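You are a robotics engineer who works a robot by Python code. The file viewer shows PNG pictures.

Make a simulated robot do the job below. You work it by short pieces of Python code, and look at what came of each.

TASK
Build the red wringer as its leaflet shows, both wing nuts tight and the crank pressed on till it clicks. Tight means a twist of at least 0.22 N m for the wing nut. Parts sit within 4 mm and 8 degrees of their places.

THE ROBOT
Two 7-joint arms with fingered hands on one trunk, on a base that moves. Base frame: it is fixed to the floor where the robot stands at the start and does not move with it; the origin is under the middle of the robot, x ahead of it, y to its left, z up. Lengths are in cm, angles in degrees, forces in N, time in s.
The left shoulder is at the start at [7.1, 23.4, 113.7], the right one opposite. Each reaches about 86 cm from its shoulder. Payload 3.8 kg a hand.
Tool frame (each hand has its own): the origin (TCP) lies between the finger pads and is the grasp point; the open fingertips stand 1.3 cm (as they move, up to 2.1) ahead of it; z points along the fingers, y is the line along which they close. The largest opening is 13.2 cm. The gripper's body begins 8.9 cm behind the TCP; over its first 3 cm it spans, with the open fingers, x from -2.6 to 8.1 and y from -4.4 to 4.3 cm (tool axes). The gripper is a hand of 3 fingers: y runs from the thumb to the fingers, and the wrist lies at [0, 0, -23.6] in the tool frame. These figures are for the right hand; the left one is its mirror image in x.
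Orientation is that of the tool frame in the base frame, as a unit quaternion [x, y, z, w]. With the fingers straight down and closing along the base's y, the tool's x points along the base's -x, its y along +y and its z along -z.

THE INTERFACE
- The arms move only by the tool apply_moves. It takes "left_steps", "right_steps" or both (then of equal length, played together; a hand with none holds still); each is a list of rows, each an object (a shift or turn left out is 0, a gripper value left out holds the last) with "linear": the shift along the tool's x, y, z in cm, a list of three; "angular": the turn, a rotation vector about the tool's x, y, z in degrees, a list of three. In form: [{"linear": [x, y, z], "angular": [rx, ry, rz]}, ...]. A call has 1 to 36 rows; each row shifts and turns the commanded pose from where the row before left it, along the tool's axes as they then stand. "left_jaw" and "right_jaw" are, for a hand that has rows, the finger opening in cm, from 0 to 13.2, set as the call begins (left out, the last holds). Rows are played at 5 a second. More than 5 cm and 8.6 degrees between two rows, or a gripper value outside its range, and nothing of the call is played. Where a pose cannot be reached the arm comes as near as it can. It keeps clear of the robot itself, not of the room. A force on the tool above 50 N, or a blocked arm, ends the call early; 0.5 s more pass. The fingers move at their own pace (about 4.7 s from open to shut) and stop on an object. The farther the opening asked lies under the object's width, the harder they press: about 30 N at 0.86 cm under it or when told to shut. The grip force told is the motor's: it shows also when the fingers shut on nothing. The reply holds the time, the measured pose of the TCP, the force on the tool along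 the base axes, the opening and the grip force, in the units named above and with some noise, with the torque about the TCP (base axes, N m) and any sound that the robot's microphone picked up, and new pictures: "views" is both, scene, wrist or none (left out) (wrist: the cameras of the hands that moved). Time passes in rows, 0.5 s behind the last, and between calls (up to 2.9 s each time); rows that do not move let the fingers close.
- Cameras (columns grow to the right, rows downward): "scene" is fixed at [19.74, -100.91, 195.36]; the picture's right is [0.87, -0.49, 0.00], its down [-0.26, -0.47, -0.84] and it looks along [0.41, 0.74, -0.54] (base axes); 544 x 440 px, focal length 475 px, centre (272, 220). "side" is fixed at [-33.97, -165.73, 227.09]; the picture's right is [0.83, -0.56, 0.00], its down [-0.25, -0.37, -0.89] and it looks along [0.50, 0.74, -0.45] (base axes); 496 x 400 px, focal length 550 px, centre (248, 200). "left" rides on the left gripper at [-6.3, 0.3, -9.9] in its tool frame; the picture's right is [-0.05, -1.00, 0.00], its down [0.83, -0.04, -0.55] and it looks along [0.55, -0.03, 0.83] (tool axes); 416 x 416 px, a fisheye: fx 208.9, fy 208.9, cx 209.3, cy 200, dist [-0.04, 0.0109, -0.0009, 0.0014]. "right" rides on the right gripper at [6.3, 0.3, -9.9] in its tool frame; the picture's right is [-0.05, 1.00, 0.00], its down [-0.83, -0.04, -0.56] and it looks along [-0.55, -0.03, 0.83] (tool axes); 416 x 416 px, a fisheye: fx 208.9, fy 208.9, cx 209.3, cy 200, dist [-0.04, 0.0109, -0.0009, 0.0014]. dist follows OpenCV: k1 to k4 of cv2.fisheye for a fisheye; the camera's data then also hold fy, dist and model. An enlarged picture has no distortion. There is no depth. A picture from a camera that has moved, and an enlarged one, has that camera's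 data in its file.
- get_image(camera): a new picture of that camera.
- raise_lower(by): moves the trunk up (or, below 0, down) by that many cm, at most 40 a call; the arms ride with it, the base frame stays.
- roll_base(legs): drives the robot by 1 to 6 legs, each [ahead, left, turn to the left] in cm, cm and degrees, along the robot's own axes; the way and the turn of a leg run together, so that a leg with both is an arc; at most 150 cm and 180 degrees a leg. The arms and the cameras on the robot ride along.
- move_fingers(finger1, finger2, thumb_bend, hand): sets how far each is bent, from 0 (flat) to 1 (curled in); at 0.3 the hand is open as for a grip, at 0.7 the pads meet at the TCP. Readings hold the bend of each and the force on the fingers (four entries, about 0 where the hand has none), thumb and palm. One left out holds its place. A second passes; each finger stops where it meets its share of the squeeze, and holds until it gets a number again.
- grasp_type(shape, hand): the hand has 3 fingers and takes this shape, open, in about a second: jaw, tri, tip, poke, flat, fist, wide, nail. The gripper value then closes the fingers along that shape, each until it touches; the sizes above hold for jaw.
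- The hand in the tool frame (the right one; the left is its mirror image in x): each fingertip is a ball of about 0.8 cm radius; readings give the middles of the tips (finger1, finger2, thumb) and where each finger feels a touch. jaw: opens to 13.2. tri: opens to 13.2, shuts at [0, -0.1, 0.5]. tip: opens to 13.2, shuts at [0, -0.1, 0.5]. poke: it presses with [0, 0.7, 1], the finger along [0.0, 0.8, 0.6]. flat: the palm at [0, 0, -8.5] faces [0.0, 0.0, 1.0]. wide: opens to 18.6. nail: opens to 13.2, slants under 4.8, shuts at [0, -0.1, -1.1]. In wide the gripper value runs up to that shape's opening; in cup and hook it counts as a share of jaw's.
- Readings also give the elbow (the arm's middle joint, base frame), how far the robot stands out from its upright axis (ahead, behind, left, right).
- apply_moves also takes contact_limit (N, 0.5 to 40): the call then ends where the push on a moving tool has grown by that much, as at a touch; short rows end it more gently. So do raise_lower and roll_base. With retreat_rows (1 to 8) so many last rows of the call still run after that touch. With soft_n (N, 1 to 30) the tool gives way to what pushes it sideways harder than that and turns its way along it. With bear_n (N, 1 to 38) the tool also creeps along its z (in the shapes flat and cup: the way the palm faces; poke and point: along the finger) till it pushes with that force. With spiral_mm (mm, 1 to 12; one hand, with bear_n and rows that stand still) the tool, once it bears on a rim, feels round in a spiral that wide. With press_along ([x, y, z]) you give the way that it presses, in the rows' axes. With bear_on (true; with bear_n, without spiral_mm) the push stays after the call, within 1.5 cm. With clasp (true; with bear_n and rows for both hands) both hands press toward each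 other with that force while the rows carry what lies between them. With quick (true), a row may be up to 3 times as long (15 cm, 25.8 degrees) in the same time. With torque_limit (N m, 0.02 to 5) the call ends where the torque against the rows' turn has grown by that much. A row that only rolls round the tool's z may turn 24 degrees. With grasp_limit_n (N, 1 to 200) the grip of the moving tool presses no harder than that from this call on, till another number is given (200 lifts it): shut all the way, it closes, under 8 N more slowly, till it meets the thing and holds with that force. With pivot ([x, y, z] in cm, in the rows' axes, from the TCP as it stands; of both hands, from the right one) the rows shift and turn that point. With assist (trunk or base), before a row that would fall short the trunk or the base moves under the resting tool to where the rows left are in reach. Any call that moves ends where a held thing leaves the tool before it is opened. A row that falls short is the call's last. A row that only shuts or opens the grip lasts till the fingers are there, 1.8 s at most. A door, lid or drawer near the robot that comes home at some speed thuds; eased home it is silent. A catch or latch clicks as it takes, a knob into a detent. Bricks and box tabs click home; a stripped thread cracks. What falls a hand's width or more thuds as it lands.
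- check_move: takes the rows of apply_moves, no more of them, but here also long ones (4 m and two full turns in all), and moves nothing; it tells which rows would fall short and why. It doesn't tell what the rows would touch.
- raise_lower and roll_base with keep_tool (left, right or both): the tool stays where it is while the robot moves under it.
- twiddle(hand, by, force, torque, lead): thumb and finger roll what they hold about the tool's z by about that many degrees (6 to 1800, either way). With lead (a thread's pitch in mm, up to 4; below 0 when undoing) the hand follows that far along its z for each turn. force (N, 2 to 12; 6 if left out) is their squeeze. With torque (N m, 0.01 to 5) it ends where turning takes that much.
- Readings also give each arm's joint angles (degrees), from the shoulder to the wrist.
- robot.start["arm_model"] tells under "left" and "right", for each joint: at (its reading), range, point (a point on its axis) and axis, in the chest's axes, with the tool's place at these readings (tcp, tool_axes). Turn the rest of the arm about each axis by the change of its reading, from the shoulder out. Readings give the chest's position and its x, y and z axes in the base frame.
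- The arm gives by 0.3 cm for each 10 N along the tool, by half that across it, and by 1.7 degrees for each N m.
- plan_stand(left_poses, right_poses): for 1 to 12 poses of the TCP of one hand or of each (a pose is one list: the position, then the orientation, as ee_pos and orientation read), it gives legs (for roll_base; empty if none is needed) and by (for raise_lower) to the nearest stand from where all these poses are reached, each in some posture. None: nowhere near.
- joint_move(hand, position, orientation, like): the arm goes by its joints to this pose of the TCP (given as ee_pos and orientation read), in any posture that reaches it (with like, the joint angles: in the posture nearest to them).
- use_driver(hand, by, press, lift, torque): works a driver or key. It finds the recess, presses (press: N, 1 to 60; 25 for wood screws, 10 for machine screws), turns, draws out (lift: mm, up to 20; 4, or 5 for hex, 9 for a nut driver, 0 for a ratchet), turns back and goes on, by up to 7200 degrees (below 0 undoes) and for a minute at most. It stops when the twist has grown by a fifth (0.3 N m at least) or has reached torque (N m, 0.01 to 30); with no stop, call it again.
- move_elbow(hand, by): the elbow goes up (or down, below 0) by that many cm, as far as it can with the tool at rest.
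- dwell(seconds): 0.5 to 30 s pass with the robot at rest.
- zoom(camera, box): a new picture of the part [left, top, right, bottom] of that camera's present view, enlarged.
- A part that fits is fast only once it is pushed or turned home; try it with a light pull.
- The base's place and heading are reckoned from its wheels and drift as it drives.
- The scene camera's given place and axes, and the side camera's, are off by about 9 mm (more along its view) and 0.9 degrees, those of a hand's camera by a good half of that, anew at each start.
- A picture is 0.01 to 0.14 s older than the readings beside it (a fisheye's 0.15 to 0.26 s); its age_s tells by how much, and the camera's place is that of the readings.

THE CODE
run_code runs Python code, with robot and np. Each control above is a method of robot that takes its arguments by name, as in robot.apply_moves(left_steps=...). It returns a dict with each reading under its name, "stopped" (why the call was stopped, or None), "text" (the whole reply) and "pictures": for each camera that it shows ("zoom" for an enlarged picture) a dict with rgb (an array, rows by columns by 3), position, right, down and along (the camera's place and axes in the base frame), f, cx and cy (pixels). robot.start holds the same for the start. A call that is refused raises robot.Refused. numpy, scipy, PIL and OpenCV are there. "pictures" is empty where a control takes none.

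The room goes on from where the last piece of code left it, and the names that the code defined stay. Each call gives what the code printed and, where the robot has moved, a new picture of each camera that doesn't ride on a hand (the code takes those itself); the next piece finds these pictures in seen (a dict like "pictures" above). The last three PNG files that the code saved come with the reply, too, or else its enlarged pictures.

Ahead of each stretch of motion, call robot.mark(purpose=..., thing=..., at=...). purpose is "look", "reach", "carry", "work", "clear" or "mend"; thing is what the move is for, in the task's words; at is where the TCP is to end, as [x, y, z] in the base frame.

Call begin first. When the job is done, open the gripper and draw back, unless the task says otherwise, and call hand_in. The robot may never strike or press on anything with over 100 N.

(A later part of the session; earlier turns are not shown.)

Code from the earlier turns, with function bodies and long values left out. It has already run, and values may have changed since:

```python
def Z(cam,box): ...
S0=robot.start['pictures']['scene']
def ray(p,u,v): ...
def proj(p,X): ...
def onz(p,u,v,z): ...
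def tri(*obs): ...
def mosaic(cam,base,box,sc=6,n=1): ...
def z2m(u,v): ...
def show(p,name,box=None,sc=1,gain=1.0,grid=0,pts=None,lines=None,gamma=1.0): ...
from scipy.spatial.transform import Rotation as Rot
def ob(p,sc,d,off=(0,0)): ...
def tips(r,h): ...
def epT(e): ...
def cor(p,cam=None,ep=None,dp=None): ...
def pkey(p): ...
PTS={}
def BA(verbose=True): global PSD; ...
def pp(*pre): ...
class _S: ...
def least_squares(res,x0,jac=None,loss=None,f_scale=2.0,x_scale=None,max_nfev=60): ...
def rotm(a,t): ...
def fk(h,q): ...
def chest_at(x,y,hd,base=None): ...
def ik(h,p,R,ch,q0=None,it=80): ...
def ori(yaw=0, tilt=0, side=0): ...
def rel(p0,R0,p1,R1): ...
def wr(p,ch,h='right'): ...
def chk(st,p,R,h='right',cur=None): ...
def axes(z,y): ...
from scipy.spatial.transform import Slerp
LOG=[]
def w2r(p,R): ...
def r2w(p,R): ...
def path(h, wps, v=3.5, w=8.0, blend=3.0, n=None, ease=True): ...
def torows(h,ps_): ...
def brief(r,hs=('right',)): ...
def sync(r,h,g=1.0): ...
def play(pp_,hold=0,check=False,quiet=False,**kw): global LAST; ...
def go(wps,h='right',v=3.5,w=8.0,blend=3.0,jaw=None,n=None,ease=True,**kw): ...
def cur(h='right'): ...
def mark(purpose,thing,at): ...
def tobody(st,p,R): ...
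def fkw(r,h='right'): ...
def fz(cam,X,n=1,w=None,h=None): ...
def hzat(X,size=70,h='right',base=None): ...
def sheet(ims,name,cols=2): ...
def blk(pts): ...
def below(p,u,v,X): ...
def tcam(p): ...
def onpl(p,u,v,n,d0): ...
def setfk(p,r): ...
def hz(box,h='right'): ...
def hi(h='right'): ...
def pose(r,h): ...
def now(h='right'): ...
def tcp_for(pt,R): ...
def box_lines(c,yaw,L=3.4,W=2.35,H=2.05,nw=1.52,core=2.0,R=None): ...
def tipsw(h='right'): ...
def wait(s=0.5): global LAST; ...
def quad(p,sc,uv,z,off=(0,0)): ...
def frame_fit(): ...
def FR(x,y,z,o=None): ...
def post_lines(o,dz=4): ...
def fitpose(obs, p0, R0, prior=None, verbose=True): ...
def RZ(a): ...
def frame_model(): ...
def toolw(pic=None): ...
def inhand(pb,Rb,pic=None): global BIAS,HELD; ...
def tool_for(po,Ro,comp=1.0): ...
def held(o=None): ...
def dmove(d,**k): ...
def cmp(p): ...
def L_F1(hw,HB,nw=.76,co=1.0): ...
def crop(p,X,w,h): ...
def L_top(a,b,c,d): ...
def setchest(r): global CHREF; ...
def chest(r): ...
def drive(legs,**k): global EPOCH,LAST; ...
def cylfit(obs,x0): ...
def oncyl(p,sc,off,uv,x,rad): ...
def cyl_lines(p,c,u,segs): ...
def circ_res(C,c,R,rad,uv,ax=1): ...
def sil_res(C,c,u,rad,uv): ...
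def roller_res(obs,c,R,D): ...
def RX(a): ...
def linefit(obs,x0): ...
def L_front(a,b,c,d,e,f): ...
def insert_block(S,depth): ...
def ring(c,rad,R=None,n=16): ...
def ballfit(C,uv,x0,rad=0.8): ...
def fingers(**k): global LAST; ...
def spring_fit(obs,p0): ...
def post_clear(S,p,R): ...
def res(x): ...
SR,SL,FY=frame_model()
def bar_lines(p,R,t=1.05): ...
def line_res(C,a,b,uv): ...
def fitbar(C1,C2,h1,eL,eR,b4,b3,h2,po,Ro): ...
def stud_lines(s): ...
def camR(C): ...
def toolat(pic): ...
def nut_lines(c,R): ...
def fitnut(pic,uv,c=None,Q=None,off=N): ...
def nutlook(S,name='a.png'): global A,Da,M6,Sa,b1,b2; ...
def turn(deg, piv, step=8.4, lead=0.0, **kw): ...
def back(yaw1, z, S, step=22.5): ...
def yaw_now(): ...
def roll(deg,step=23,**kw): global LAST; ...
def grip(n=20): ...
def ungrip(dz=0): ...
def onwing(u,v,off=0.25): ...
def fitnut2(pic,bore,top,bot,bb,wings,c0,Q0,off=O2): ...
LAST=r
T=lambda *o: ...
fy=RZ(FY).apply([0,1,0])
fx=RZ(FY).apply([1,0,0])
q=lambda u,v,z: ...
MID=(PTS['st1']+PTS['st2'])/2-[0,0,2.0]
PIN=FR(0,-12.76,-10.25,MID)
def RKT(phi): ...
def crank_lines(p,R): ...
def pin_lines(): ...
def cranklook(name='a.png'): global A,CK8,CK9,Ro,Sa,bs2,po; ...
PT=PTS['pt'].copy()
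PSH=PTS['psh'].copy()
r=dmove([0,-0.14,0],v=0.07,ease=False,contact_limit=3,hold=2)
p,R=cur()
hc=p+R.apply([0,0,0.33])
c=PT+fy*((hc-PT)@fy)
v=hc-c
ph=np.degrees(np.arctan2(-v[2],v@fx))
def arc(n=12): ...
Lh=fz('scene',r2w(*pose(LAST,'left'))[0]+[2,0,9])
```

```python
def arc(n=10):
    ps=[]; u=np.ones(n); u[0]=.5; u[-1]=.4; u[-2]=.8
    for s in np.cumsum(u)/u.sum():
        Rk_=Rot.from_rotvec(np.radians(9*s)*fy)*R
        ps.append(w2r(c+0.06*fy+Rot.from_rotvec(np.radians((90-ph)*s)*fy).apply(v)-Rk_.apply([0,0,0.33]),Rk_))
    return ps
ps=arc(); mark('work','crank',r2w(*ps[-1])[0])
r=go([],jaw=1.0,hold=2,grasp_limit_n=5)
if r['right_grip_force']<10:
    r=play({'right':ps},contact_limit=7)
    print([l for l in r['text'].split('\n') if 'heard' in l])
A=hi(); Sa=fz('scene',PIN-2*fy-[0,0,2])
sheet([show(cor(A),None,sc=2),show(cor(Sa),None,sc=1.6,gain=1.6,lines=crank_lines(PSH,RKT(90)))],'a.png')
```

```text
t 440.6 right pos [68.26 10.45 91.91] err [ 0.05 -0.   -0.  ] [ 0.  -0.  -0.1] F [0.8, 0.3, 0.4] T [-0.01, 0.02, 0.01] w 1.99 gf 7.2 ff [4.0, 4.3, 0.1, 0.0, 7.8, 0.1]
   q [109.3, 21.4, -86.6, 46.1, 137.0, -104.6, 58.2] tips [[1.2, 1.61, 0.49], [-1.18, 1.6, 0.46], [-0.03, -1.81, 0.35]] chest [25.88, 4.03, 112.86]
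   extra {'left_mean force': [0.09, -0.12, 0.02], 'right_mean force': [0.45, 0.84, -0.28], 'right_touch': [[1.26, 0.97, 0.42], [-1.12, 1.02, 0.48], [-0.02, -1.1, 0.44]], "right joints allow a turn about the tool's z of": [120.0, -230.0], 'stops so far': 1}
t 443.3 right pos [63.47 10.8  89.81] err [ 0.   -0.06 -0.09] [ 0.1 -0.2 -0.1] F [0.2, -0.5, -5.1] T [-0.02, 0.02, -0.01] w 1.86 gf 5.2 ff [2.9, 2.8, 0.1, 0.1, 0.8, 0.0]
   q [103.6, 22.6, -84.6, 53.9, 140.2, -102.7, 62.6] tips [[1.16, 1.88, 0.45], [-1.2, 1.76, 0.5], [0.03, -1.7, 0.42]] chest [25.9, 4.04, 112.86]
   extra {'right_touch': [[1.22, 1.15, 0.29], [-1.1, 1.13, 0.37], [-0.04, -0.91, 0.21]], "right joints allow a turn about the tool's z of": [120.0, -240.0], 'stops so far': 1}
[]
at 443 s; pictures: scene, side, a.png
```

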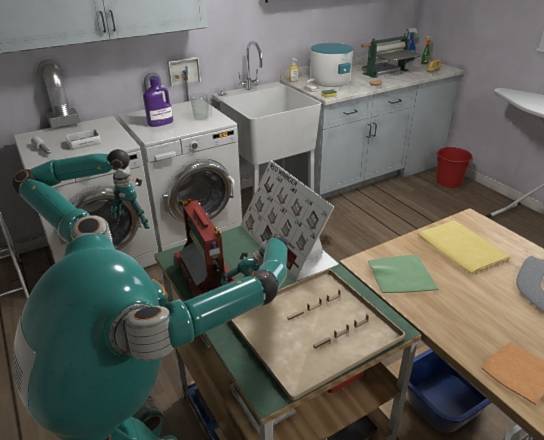

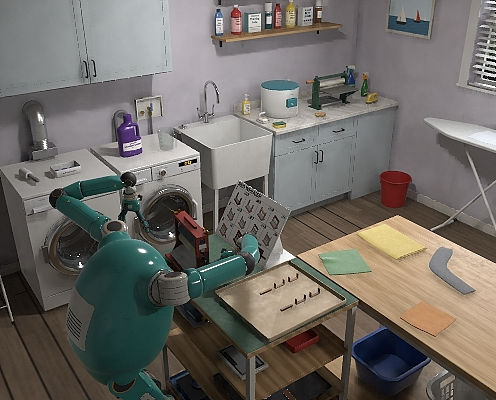

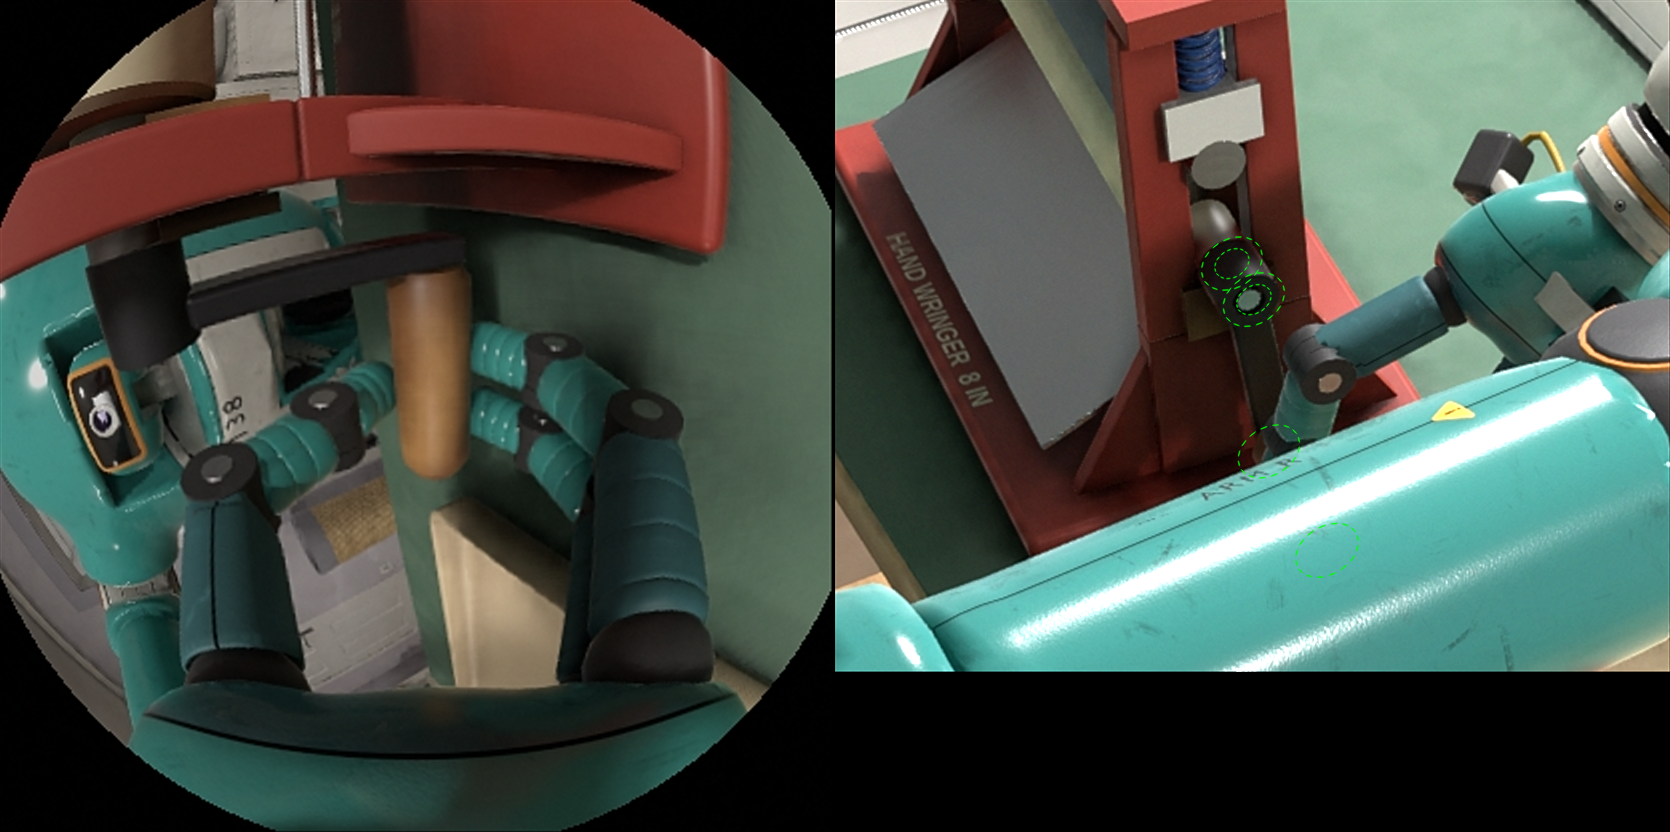

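```python
p,R=cur(); end=np.array([66,-20,106.])
mark('clear','crank',end)
r=go([],jaw=3.6,hold=1)
r=go([(p+R.apply([0,0,-3.2]),R),(p+R.apply([0,0,-4.5])+[0,-2,3],R)],v=1.8,blend=1.0,quiet=True)
wp=[(np.array([69,-3,103.]),Slerp([0,1],Rot.concatenate([R,ori(-60)]))(0.55)),(end,ori(-60))]
go(wp,check=True)
r=go(wp,jaw=13.2,hold=2)
print([l for r_ in LOG[-3:] for l in r_['text'].split('\n') if 'heard' in l])
Sa=fz('scene',PIN-1*fy+[0,0,1.5],h=82); Da=fz('side',PIN+4*fy+[0,0,2])
sheet([show(cor(Sa),None,sc=1.9,gain=1.5,lines=crank_lines(PSH,RKT(90))),show(cor(Da),None,sc=2.1,gain=1.5,pts=[PTS['st1']+[0,0,.4],PTS['st2']+[0,0,.4]])],'a.png')
```

```text
t 444.5 right pos [63.46 10.8  89.93] err [-0.01 -0.05  0.03] [ 0.1 -0.2  0. ] F [-0.4, 0.9, 0.4] T [0.01, 0.02, 0.0] w 3.74 gf 0.2 ff [0.0, 0.0, 0.1, 0.0, 0.0, 0.0]
   q [103.7, 22.6, -84.6, 53.9, 140.3, -102.8, 62.6] tips [[1.2, 2.63, 0.46], [-1.23, 2.67, 0.54], [0.01, -2.65, 0.49]] chest [25.87, 4.03, 112.86]
   extra {'left_mean force': [-0.15, 0.33, 0.07], 'right_mean force': [0.24, 0.18, -1.96], "right joints allow a turn about the tool's z of": [120.0, -240.0], 'stops so far': 1}
{'right_steps': 11} every row is in reach
right fingertips at the last pose, as now bent (base frame): [[67.5, -17.8, 105.4], [68.7, -19.9, 105.4], [63.6, -21.5, 105.5]]
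t 448.9 right pos [ 65.89 -20.07 105.96] err [-0.11 -0.07 -0.04] [ 0.1  0.1 -0.2] F [0.3, 0.1, -0.5] T [-0.04, -0.03, 0.0] w 13.19 gf 0.1 ff [0.0, 0.0, 0.1, 0.1, 0.1, 0.0]
   q [117.0, 90.2, -72.5, 118.2, 114.1, -97.3, 30.8] tips [[1.15, 7.39, 0.5], [-1.19, 7.4, 0.55], [-0.03, -7.5, 0.41]] chest [25.88, 4.04, 112.85]
   extra {'left_mean force': [0.1, 0.38, -0.18], 'right_mean force': [-0.13, -0.36, 0.0], "right joints allow a turn about the tool's z of": [140.0, -200.0], 'stops so far': 1}
[]
at 449 s; pictures: scene, side, a.png
```

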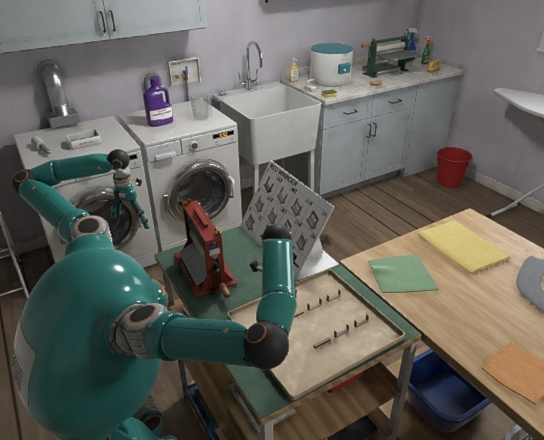

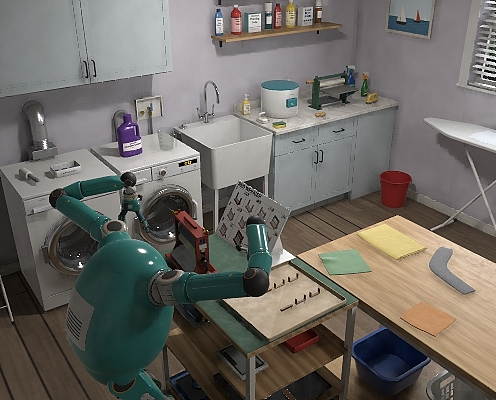

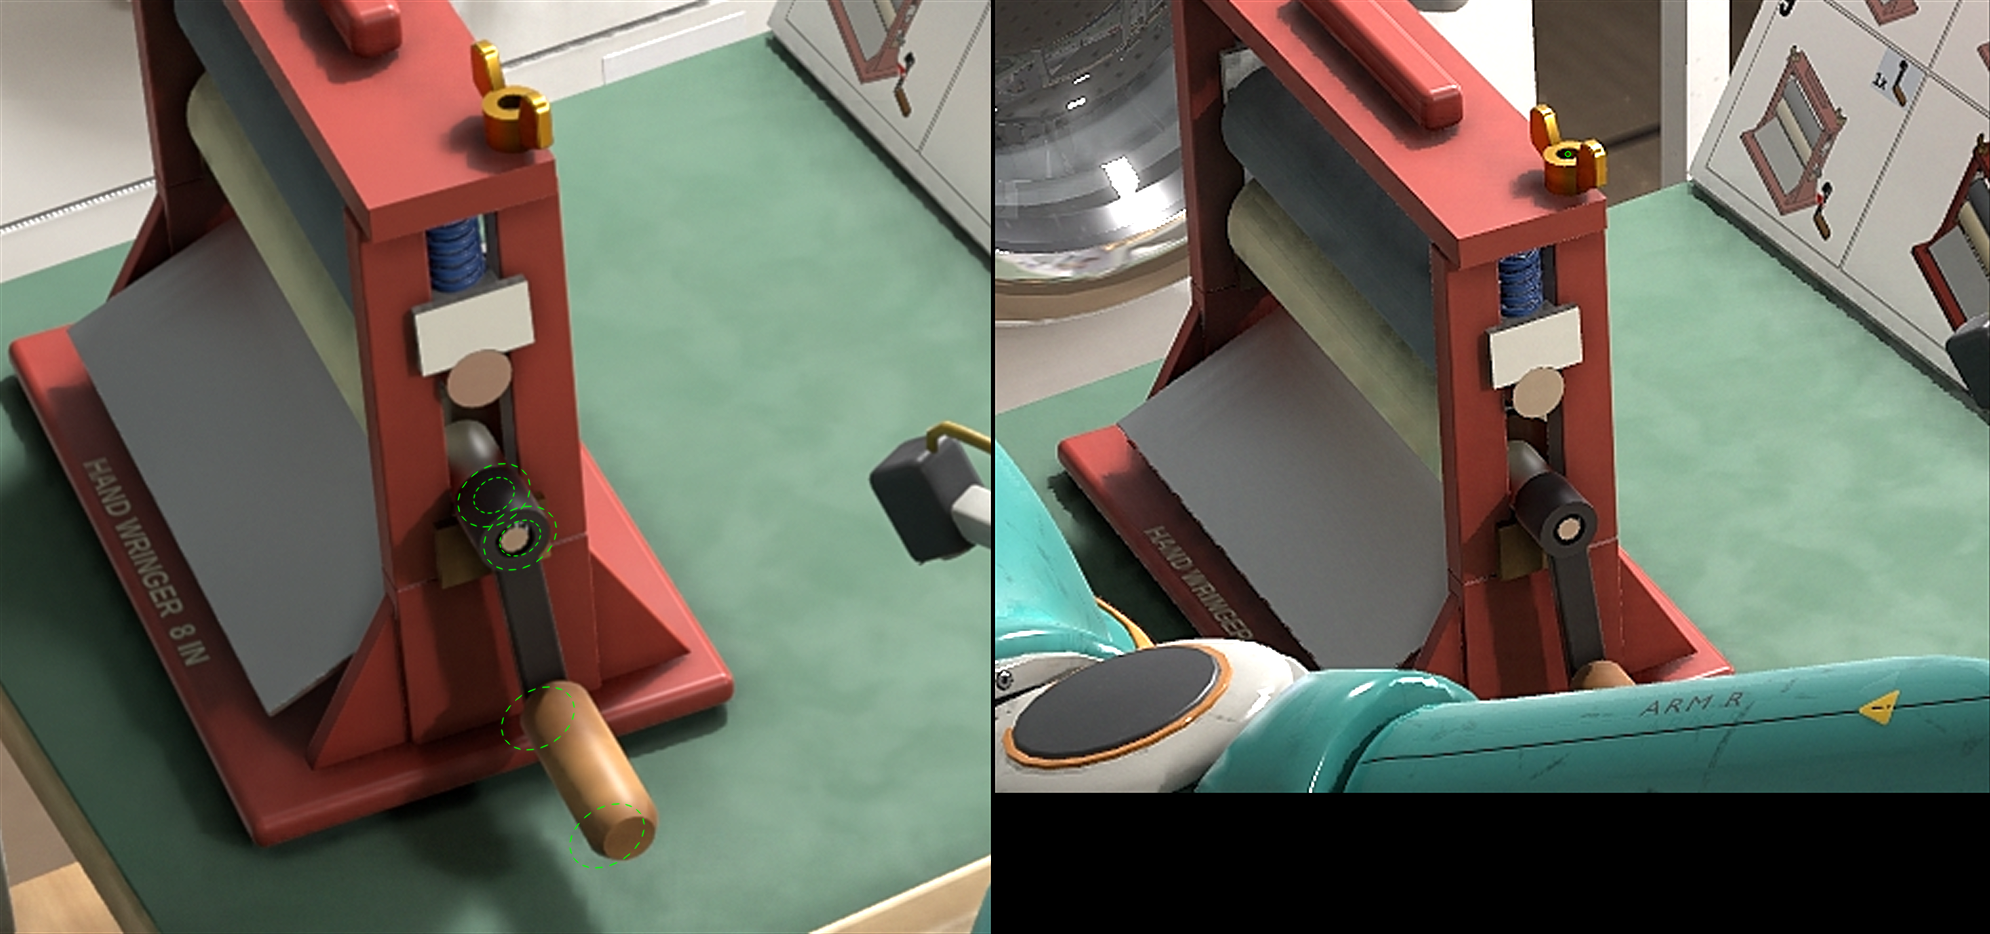

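```python
he=onpl if False else None
o,d=ray(cor(Sa),627/1.9,838/1.9); Q=PSH-8.55*fy; X=o+d*((Q-o)@fy)/(d@fy)
o,d=ray(cor(Sa),515/1.9,538/1.9); Y=o+d*((PT-o)@fy)/(d@fy)
print('crank off plumb by',np.degrees(np.arctan2((X-Y)@fx,-(X-Y)[2])).round(1),'pin',RZ(-FY).apply(Y-PIN).round(2))
print([(r_['time'],r_['heard']) for r_ in LOG if 'heard' in r_])
Sb=fz('scene',MID+[0,2,-3]); Db=fz('side',MID+[0,2,-4]); Lf=hi('left')
sheet([show(cor(Sb),None,sc=1.8,gain=1.4,pts=[PTS['st1']+[0,0,.4],PTS['st2']+[0,0,.4],PTS['pl1']]),show(cor(Db),None,sc=2,gain=1.4,pts=[PTS['st1']+[0,0,.4],PTS['st2']+[0,0,.4],PTS['pl1']])],'a.png')
Sn=robot.get_image(camera='scene')['pictures']['scene']
sheet([show(S0,None,sc=1.7),show(Sn,None,sc=1.7)],'b.png')
```

```text
crank off plumb by 5.2 pin [-0.08 -2.19  0.07]
[(436.9, 'snap')]
at 449 s; pictures: a.png, b.png
```

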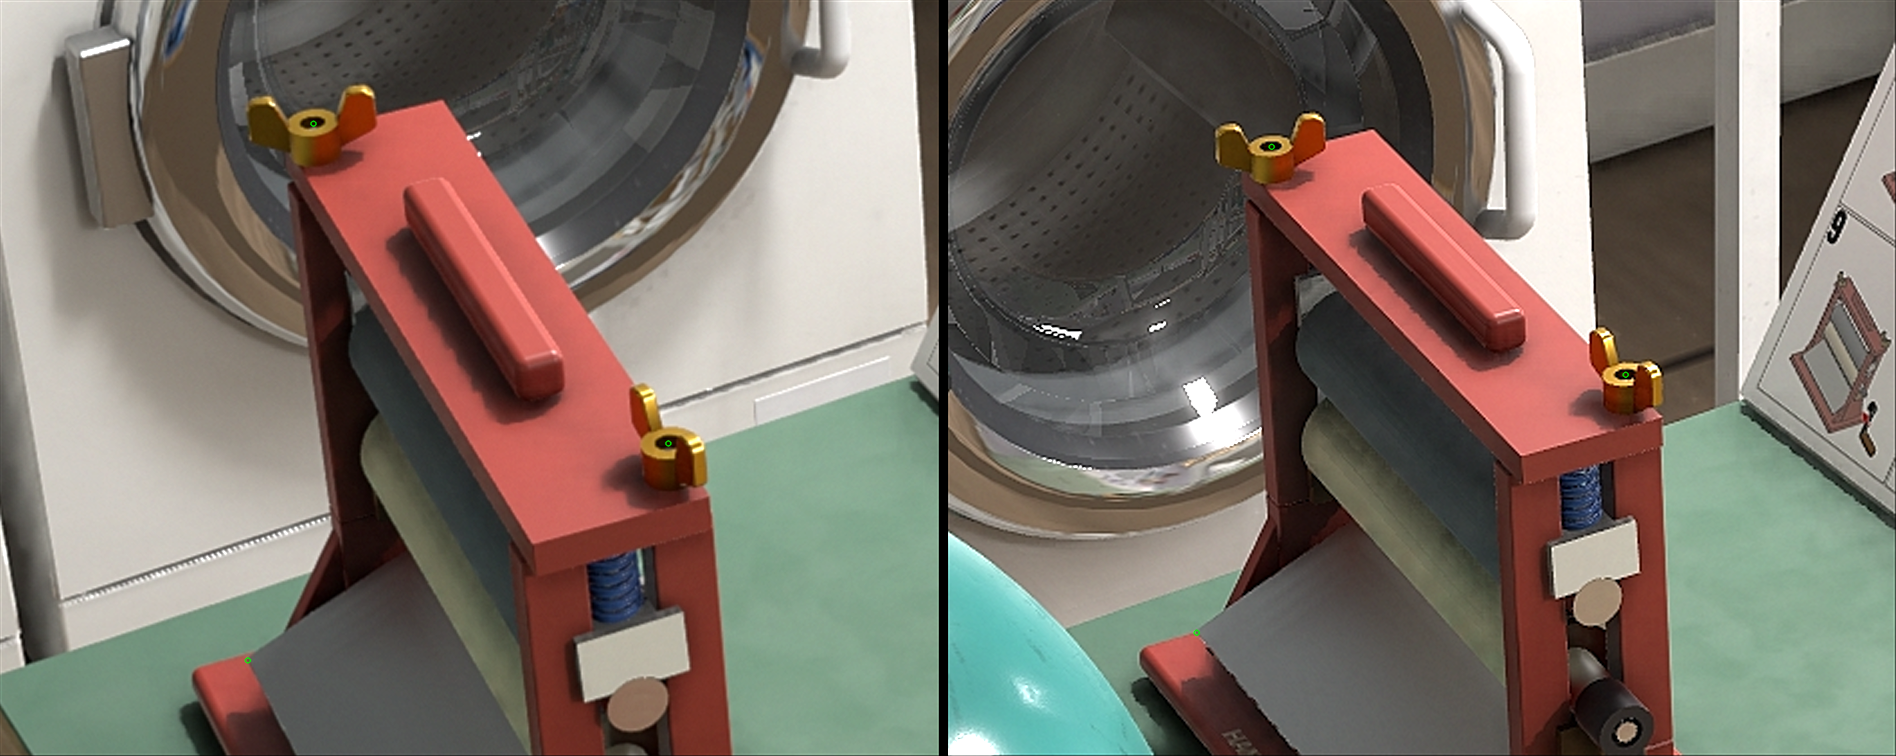

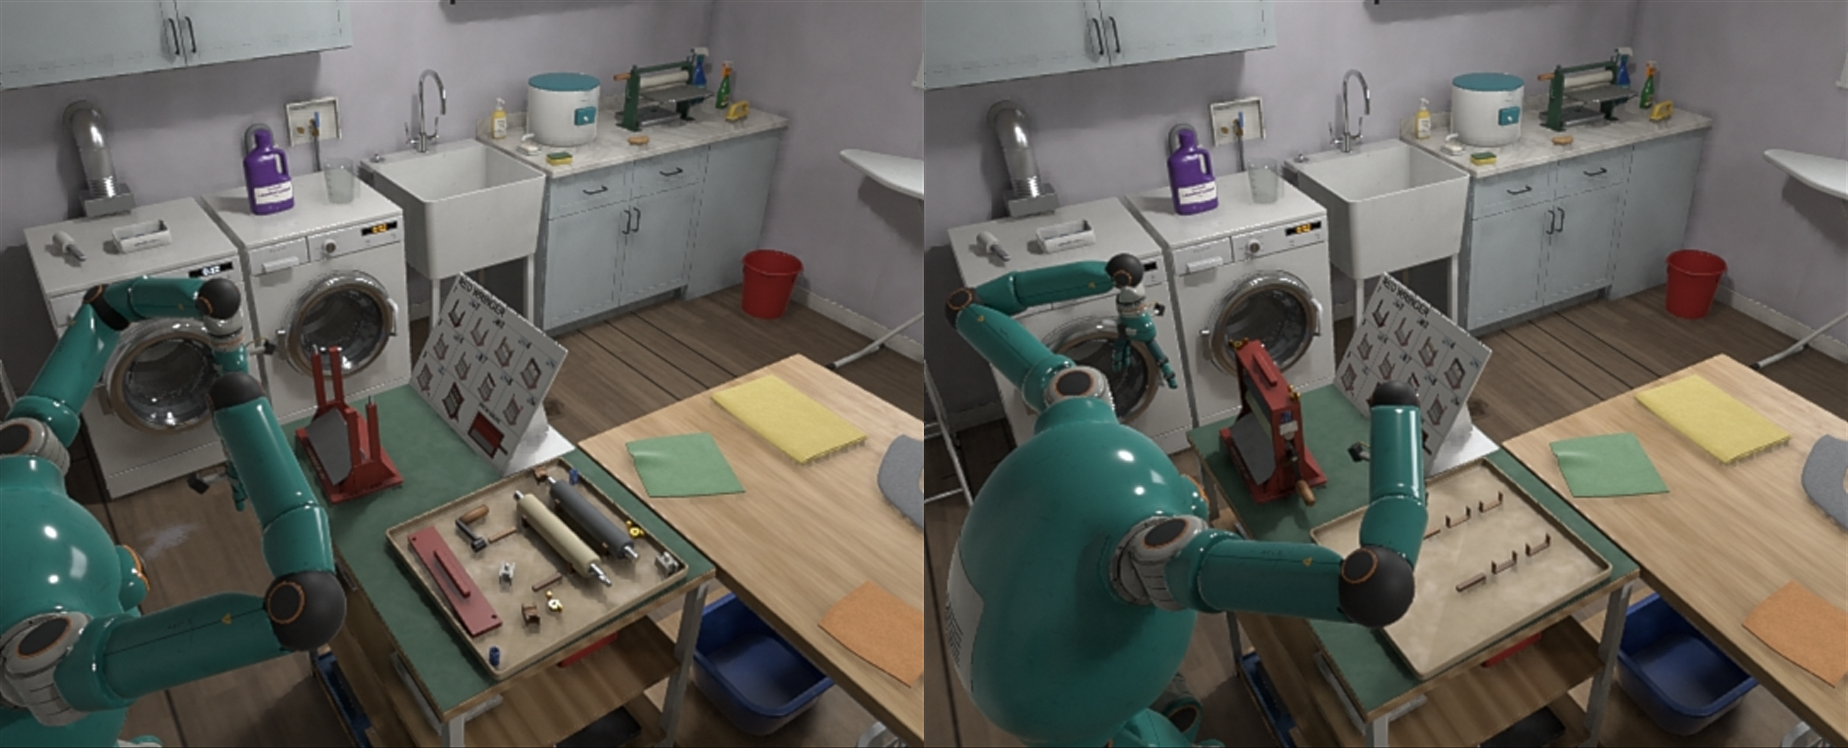

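Request:
hand_in()

```text
Handed in.
```

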